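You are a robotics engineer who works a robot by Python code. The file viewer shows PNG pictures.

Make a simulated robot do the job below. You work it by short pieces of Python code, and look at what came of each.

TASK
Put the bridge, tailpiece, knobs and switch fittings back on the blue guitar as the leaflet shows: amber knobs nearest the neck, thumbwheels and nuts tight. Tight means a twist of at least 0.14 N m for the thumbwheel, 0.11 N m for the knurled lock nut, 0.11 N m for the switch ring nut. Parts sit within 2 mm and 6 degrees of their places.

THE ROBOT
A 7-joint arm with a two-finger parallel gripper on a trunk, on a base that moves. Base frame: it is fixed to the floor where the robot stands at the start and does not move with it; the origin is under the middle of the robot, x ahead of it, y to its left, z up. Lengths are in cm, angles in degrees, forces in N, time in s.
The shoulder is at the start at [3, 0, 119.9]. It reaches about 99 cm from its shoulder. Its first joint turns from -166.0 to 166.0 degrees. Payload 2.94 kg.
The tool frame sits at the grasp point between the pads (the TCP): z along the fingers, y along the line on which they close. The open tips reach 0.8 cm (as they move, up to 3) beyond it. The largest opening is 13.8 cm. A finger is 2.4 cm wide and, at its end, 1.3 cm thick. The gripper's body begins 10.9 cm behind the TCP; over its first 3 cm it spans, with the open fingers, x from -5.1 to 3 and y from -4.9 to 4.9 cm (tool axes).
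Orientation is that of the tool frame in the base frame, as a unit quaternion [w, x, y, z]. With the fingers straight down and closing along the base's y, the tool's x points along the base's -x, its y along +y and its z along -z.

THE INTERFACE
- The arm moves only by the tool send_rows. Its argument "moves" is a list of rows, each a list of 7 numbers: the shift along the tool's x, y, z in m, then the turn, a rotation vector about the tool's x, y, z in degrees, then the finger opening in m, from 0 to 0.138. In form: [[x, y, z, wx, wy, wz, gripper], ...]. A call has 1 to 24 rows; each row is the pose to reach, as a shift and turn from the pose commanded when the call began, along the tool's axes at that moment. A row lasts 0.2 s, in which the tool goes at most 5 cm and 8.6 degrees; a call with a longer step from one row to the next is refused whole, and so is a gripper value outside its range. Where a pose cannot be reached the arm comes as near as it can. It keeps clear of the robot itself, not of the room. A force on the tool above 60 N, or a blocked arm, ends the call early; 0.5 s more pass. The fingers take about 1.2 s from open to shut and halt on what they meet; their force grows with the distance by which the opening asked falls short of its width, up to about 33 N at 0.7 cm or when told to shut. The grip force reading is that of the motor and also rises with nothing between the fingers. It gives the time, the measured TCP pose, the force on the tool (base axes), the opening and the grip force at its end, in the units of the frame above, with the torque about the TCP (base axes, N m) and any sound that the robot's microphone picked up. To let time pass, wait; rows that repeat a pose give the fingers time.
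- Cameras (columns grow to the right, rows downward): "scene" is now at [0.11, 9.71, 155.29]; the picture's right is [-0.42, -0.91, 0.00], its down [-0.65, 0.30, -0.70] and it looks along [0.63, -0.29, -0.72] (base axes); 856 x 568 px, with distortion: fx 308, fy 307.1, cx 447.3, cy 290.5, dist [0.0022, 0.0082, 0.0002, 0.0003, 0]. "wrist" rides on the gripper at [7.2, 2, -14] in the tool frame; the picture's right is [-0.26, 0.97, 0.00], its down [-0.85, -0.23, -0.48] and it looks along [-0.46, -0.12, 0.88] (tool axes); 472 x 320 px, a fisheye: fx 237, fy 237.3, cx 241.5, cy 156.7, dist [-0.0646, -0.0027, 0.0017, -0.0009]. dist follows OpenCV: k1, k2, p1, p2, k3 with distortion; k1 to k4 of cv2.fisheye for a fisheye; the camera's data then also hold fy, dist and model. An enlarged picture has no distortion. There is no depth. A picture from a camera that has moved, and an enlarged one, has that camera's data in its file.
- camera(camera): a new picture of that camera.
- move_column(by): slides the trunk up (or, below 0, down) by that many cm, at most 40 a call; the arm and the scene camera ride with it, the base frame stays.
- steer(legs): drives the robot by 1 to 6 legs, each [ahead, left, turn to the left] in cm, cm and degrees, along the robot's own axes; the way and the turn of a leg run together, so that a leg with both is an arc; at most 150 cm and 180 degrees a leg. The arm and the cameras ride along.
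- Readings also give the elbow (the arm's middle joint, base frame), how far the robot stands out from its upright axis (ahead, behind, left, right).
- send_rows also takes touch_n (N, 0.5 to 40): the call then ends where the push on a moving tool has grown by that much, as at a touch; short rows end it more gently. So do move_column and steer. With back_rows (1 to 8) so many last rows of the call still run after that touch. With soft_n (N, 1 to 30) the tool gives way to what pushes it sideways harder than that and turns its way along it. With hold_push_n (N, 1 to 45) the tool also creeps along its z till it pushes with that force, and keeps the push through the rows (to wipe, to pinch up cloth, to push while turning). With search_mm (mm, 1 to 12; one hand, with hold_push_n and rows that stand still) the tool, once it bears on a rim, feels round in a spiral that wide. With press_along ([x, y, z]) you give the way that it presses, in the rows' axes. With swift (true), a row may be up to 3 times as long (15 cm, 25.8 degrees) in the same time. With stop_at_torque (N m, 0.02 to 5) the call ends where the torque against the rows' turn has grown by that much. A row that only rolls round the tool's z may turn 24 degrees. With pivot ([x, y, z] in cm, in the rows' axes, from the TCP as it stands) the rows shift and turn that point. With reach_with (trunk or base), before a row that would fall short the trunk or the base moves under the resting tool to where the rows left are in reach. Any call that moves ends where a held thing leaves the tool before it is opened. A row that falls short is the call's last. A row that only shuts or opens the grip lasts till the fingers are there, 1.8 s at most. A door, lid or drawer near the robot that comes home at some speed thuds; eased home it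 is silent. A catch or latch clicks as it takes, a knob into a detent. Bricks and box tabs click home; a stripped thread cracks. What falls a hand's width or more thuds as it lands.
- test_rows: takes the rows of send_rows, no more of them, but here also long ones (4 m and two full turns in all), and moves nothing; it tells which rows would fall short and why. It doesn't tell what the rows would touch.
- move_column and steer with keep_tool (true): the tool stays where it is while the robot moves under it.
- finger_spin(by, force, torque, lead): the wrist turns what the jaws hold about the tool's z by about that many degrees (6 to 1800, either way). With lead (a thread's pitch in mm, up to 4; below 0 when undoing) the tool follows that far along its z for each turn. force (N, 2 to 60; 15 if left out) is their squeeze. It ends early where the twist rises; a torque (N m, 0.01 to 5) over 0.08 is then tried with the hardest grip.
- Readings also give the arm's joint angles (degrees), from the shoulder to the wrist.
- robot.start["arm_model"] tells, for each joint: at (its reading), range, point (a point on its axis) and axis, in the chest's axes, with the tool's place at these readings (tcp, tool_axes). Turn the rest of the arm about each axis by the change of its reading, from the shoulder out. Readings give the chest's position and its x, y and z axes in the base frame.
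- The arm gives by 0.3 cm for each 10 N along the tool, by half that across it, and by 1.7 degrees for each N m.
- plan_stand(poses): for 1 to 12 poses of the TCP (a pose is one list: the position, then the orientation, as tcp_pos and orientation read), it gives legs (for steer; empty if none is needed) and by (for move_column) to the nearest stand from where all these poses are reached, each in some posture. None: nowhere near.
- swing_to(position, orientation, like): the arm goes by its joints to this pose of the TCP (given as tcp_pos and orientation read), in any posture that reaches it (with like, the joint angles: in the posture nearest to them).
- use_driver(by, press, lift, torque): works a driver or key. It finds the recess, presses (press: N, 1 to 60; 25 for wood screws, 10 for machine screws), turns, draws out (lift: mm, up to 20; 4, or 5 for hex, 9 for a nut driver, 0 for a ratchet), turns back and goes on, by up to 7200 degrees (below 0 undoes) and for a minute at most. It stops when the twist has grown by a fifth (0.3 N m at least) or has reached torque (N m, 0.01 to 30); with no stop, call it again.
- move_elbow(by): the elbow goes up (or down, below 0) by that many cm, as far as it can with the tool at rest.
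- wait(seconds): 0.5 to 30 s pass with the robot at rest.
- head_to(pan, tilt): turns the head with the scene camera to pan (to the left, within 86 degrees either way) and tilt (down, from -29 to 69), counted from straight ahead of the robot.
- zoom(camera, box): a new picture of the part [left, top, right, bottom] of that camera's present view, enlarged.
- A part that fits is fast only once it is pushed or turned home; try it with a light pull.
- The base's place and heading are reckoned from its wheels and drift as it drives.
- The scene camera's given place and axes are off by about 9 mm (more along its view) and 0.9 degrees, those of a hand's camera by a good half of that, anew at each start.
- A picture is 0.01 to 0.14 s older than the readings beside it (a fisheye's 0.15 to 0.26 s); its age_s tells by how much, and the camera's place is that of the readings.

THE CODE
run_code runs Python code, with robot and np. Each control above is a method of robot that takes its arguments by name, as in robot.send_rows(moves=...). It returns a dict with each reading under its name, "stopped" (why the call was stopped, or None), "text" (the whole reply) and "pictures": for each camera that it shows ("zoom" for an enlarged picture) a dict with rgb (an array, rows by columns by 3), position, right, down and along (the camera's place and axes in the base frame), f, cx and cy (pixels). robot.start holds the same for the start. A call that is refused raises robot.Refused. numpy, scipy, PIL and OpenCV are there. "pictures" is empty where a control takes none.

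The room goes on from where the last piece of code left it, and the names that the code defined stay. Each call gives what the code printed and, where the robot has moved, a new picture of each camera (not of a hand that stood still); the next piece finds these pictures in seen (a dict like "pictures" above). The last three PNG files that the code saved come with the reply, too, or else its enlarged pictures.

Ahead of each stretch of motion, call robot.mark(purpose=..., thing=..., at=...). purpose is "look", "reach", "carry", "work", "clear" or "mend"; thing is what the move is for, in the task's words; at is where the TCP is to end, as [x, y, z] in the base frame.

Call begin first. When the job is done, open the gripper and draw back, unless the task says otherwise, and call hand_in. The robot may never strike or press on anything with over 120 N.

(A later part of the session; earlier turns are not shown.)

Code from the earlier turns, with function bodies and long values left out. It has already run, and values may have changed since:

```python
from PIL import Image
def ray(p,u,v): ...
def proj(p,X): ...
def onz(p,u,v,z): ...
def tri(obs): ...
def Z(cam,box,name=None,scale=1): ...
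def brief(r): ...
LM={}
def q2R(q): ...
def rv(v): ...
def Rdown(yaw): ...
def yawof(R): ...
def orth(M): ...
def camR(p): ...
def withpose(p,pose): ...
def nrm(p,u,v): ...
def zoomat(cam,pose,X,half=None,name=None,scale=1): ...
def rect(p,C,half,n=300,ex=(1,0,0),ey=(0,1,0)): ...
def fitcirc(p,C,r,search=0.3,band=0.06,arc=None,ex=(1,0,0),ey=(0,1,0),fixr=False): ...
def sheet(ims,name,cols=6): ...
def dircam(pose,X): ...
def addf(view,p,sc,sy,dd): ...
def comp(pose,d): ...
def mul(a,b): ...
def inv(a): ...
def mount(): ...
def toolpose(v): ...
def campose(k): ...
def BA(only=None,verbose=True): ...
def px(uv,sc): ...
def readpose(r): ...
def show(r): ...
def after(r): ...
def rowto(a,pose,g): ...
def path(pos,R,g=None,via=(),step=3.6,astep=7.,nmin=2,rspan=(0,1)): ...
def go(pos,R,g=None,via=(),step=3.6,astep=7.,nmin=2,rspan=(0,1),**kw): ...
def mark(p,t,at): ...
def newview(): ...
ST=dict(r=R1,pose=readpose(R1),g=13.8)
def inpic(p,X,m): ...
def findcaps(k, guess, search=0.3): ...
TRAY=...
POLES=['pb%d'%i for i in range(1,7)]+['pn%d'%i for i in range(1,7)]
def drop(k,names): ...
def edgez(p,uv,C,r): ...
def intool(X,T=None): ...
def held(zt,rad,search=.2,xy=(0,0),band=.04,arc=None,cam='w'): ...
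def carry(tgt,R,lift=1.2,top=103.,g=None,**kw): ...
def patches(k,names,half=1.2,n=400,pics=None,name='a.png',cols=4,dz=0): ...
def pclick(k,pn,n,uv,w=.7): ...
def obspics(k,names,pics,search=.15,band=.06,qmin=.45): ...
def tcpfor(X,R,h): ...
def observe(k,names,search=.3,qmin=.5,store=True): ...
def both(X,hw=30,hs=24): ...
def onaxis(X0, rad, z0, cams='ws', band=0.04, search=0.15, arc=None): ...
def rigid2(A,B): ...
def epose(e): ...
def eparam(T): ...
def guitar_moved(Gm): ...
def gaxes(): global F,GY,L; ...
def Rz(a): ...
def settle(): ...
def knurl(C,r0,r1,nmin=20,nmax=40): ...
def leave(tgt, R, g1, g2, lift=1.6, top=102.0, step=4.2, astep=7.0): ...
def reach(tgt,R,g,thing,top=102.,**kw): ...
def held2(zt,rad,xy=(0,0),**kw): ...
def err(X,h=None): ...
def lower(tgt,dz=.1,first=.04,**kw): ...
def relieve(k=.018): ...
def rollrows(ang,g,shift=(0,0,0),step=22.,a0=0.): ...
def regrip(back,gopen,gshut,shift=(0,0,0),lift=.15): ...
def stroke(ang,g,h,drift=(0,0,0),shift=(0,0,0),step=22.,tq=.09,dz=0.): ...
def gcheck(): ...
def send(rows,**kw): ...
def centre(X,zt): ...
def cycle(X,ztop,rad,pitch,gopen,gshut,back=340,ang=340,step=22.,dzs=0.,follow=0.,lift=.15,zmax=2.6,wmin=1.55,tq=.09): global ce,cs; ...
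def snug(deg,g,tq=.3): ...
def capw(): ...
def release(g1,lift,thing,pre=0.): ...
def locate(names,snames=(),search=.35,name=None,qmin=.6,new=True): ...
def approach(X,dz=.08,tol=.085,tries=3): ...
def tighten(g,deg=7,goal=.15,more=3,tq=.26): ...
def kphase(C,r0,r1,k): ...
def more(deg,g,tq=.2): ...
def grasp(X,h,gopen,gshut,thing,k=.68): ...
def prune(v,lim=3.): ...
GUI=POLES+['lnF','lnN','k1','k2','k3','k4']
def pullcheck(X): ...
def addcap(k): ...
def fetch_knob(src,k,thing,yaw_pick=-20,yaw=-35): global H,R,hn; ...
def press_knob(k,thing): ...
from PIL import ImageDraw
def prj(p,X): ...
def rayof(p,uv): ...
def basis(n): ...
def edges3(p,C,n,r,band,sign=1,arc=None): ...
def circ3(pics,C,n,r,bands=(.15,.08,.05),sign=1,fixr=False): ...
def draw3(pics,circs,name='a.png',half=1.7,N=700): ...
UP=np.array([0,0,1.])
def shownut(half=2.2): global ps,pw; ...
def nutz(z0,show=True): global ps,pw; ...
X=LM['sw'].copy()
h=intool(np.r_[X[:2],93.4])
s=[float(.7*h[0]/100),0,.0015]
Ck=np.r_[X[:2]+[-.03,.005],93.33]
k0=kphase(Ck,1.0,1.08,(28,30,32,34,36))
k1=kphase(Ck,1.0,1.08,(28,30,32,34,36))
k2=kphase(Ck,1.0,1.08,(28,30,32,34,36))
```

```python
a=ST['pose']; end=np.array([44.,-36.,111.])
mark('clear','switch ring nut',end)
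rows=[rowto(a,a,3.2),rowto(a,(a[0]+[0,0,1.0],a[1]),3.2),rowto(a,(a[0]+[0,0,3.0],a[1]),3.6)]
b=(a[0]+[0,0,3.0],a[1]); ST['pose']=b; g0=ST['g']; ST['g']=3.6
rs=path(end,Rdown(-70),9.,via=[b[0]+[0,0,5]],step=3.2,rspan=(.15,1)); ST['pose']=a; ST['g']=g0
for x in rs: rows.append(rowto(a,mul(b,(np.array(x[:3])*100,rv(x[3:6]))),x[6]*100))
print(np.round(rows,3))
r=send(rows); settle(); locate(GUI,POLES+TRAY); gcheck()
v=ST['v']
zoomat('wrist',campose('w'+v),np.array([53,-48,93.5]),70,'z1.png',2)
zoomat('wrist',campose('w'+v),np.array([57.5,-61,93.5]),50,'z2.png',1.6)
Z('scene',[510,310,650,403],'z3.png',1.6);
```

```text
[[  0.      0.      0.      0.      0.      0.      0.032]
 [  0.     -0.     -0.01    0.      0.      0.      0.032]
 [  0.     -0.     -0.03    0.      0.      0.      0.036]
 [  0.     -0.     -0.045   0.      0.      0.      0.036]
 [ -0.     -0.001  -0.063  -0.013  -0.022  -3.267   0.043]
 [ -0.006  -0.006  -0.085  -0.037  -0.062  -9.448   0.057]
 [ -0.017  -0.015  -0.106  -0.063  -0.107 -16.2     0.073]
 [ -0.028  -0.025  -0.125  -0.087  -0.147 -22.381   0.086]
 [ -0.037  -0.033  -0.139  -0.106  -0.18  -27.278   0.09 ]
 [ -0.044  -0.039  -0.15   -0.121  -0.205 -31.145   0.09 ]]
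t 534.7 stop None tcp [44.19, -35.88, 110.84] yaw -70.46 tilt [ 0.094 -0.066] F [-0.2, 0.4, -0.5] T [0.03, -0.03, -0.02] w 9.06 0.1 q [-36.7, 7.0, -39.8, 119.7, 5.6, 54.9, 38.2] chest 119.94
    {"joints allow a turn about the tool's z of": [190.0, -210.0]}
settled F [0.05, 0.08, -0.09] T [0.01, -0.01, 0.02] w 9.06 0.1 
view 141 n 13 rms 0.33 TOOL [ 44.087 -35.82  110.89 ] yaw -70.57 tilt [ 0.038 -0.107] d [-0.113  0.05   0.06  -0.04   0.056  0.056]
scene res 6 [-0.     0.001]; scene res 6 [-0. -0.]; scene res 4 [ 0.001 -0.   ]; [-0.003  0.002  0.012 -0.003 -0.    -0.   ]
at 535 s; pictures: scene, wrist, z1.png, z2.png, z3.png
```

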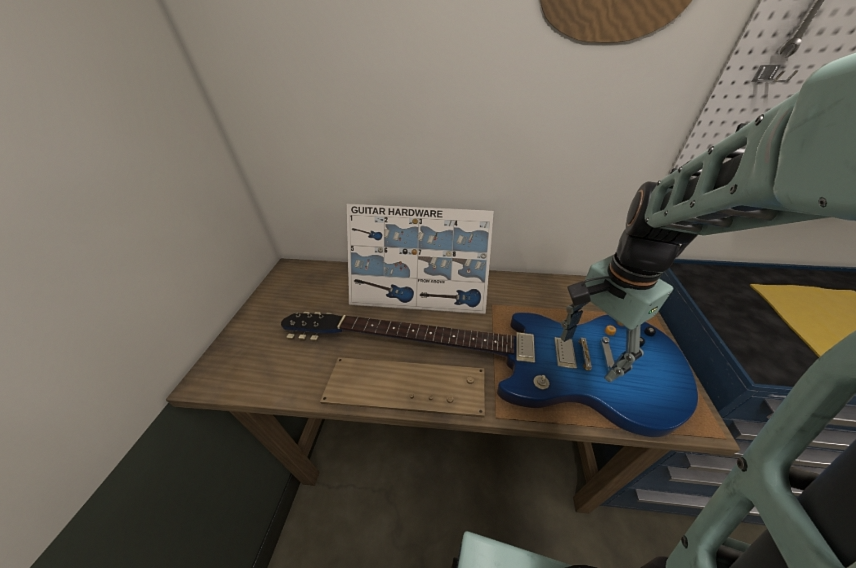

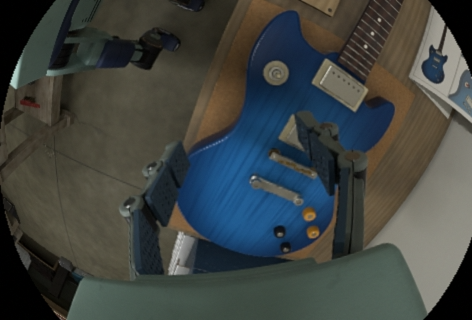

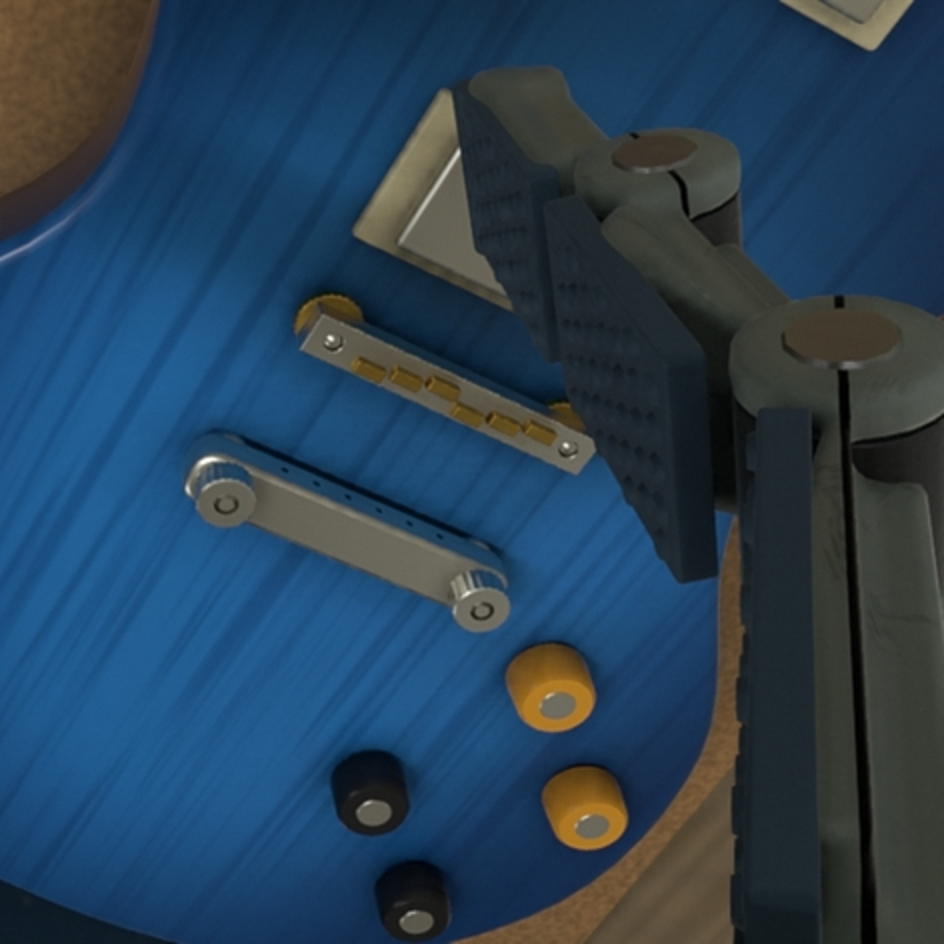

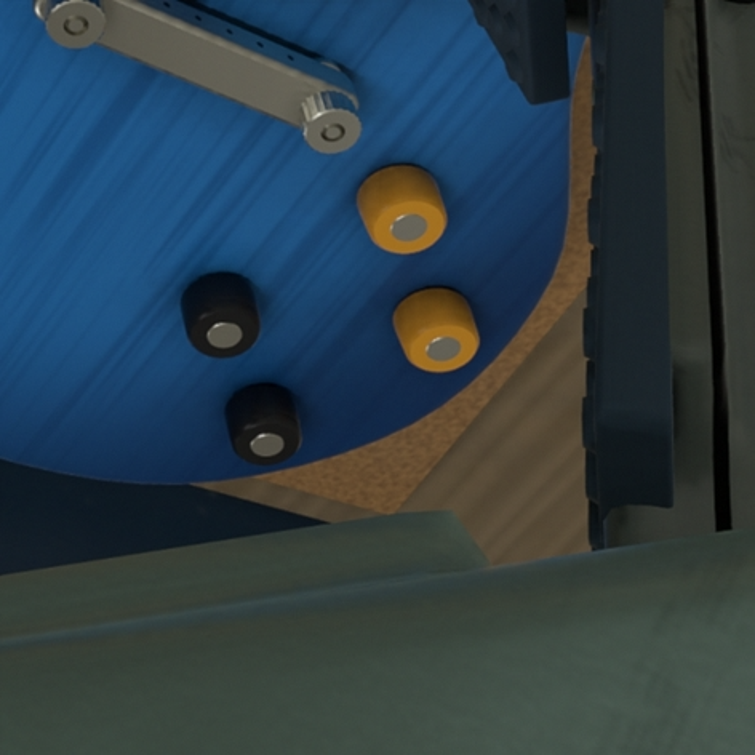

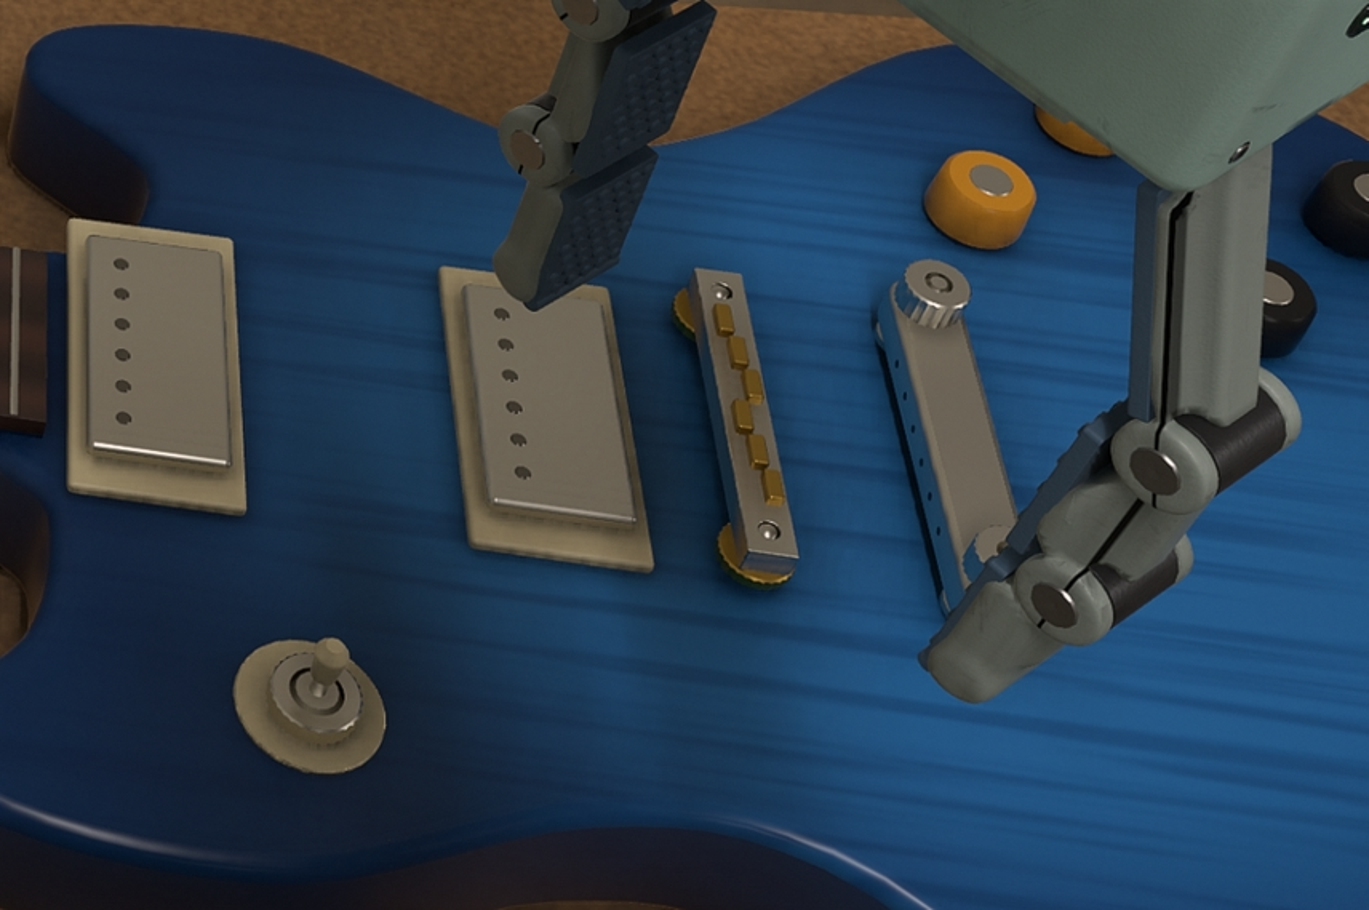

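```python
Z('scene',[440,282,486,312],'z1.png',1.5)
C=np.r_[LM['sw'][:2],93.4]
pw=zoomat('wrist',campose('w'+v),C,24); ps=zoomat('scene',campose('s'+v),C,40)
draw3([pw,ps],[(C,UP,.634),(LM['sw'],UP,.2),(np.r_[C[:2],92.79],UP,1.75)],name='z2.png',half=2.4)
# earliest of my own kept pictures that show the ring nut's peg
found=[]
def walk(o,path,dep):
    if isinstance(o,dict):
        if 'rgb' in o and 'along' in o: found.append((path,o)); return
        if dep<4:
            for k in list(o)[:200]: walk(o[k],path+'/'+str(k),dep+1)
    elif isinstance(o,(list,tuple)) and dep<3 and len(o)<50:
        for i,x in enumerate(o): walk(x,path+'/'+str(i),dep+1)
for k in [k for k in list(globals()) if not k.startswith('_') and k not in('found','robot')]: walk(globals()[k],k,0)
ims=[]
for nme,p in found:
    p={**p,**{k:np.array(p[k],float) for k in('position','right','down','along')}}
    Xp=np.array([50.6,-12.2,89.7]); z=(Xp-p['position'])@p['along']
    if z<5: continue
    u,w=prj(p,Xp)[0]; Hh,Ww=p['rgb'].shape[:2]
    if 0<u<Ww and 0<w<Hh:
        h=5*p['f']/z; ims.append((nme,np.array(Image.fromarray(p['rgb']).crop((int(u-h),int(w-h),int(u+h),int(w+h))).resize((200,200),Image.BICUBIC))))
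print([n for n,_ in ims][:18])
im=Image.new('RGB',(1200,600))
for i,(n,a_) in enumerate(ims[:18]):
    t=Image.fromarray(a_); ImageDraw.Draw(t).text((3,3),n); im.paste(t,(200*(i%6),200*(i//6)))
im.save('z3.png')
```

```text
['seen/scene', 'pb', 'S', 'obs/amberB/0/0', 'obs/blackB/0/0', 'obs/blackB/1/0', 'obs/blackA/0/0', 'obs/nutA/0/0', 'obs/nutA/1/0', 'obs/nutB/0/0', 'obs/nutB/1/0', 'obs/plate/0/0', 'obs/plate/1/0', 'obs/whA/0/0', 'obs/whA/1/0', 'obs/whB/0/0', 'obs/whB/1/0', 'obs/scrNR/0/0']
at 535 s; pictures: z1.png, z2.png, z3.png
```

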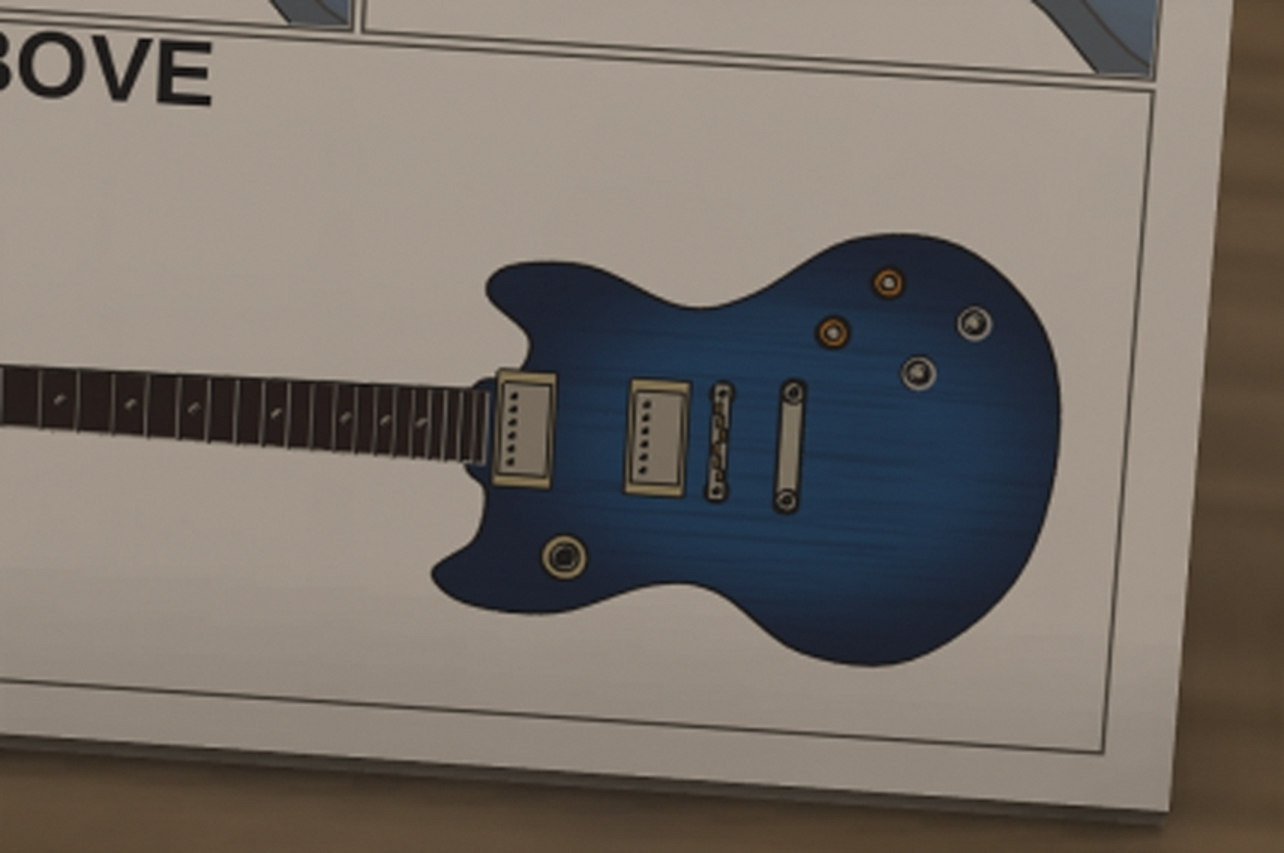

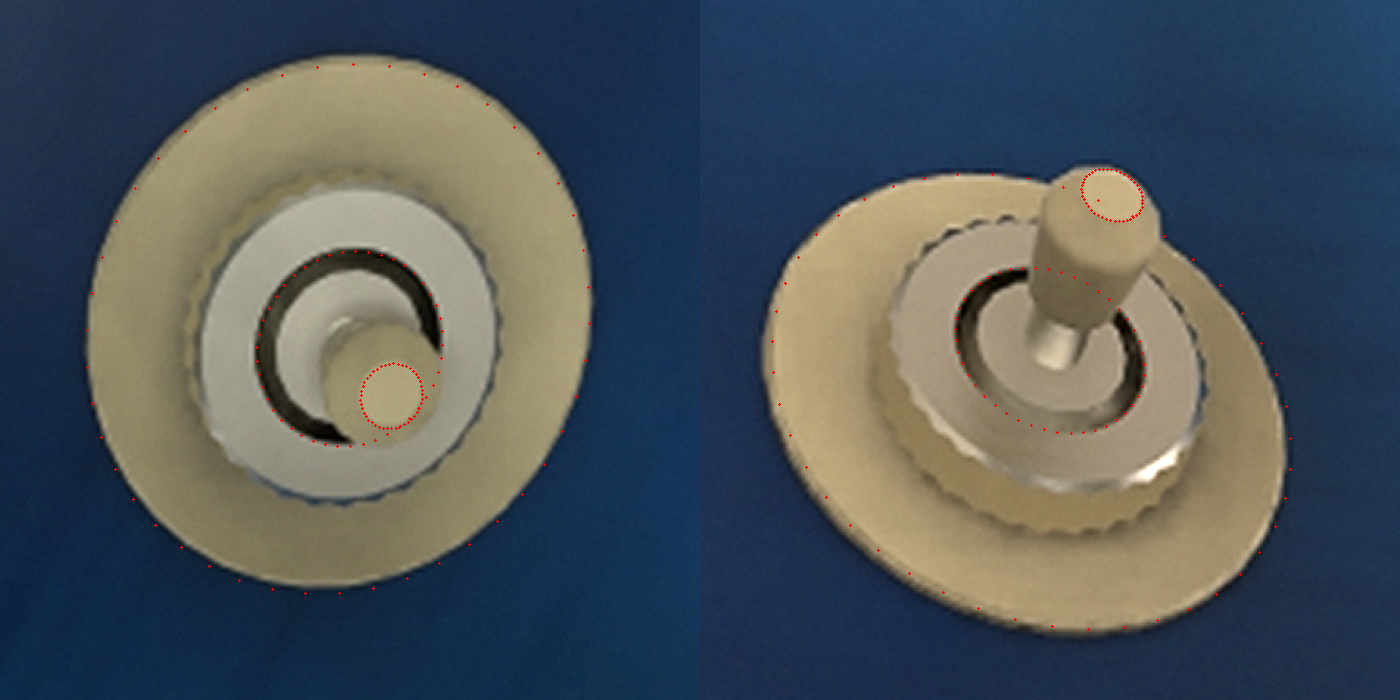

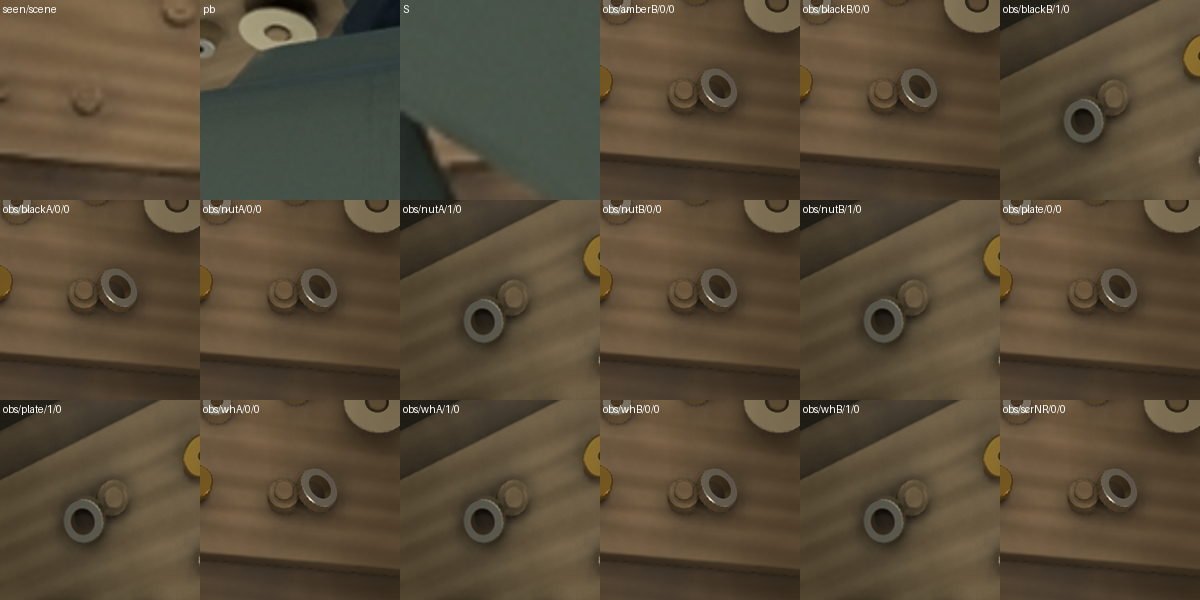

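Request:
hand_in()

```text
Handed in.
```

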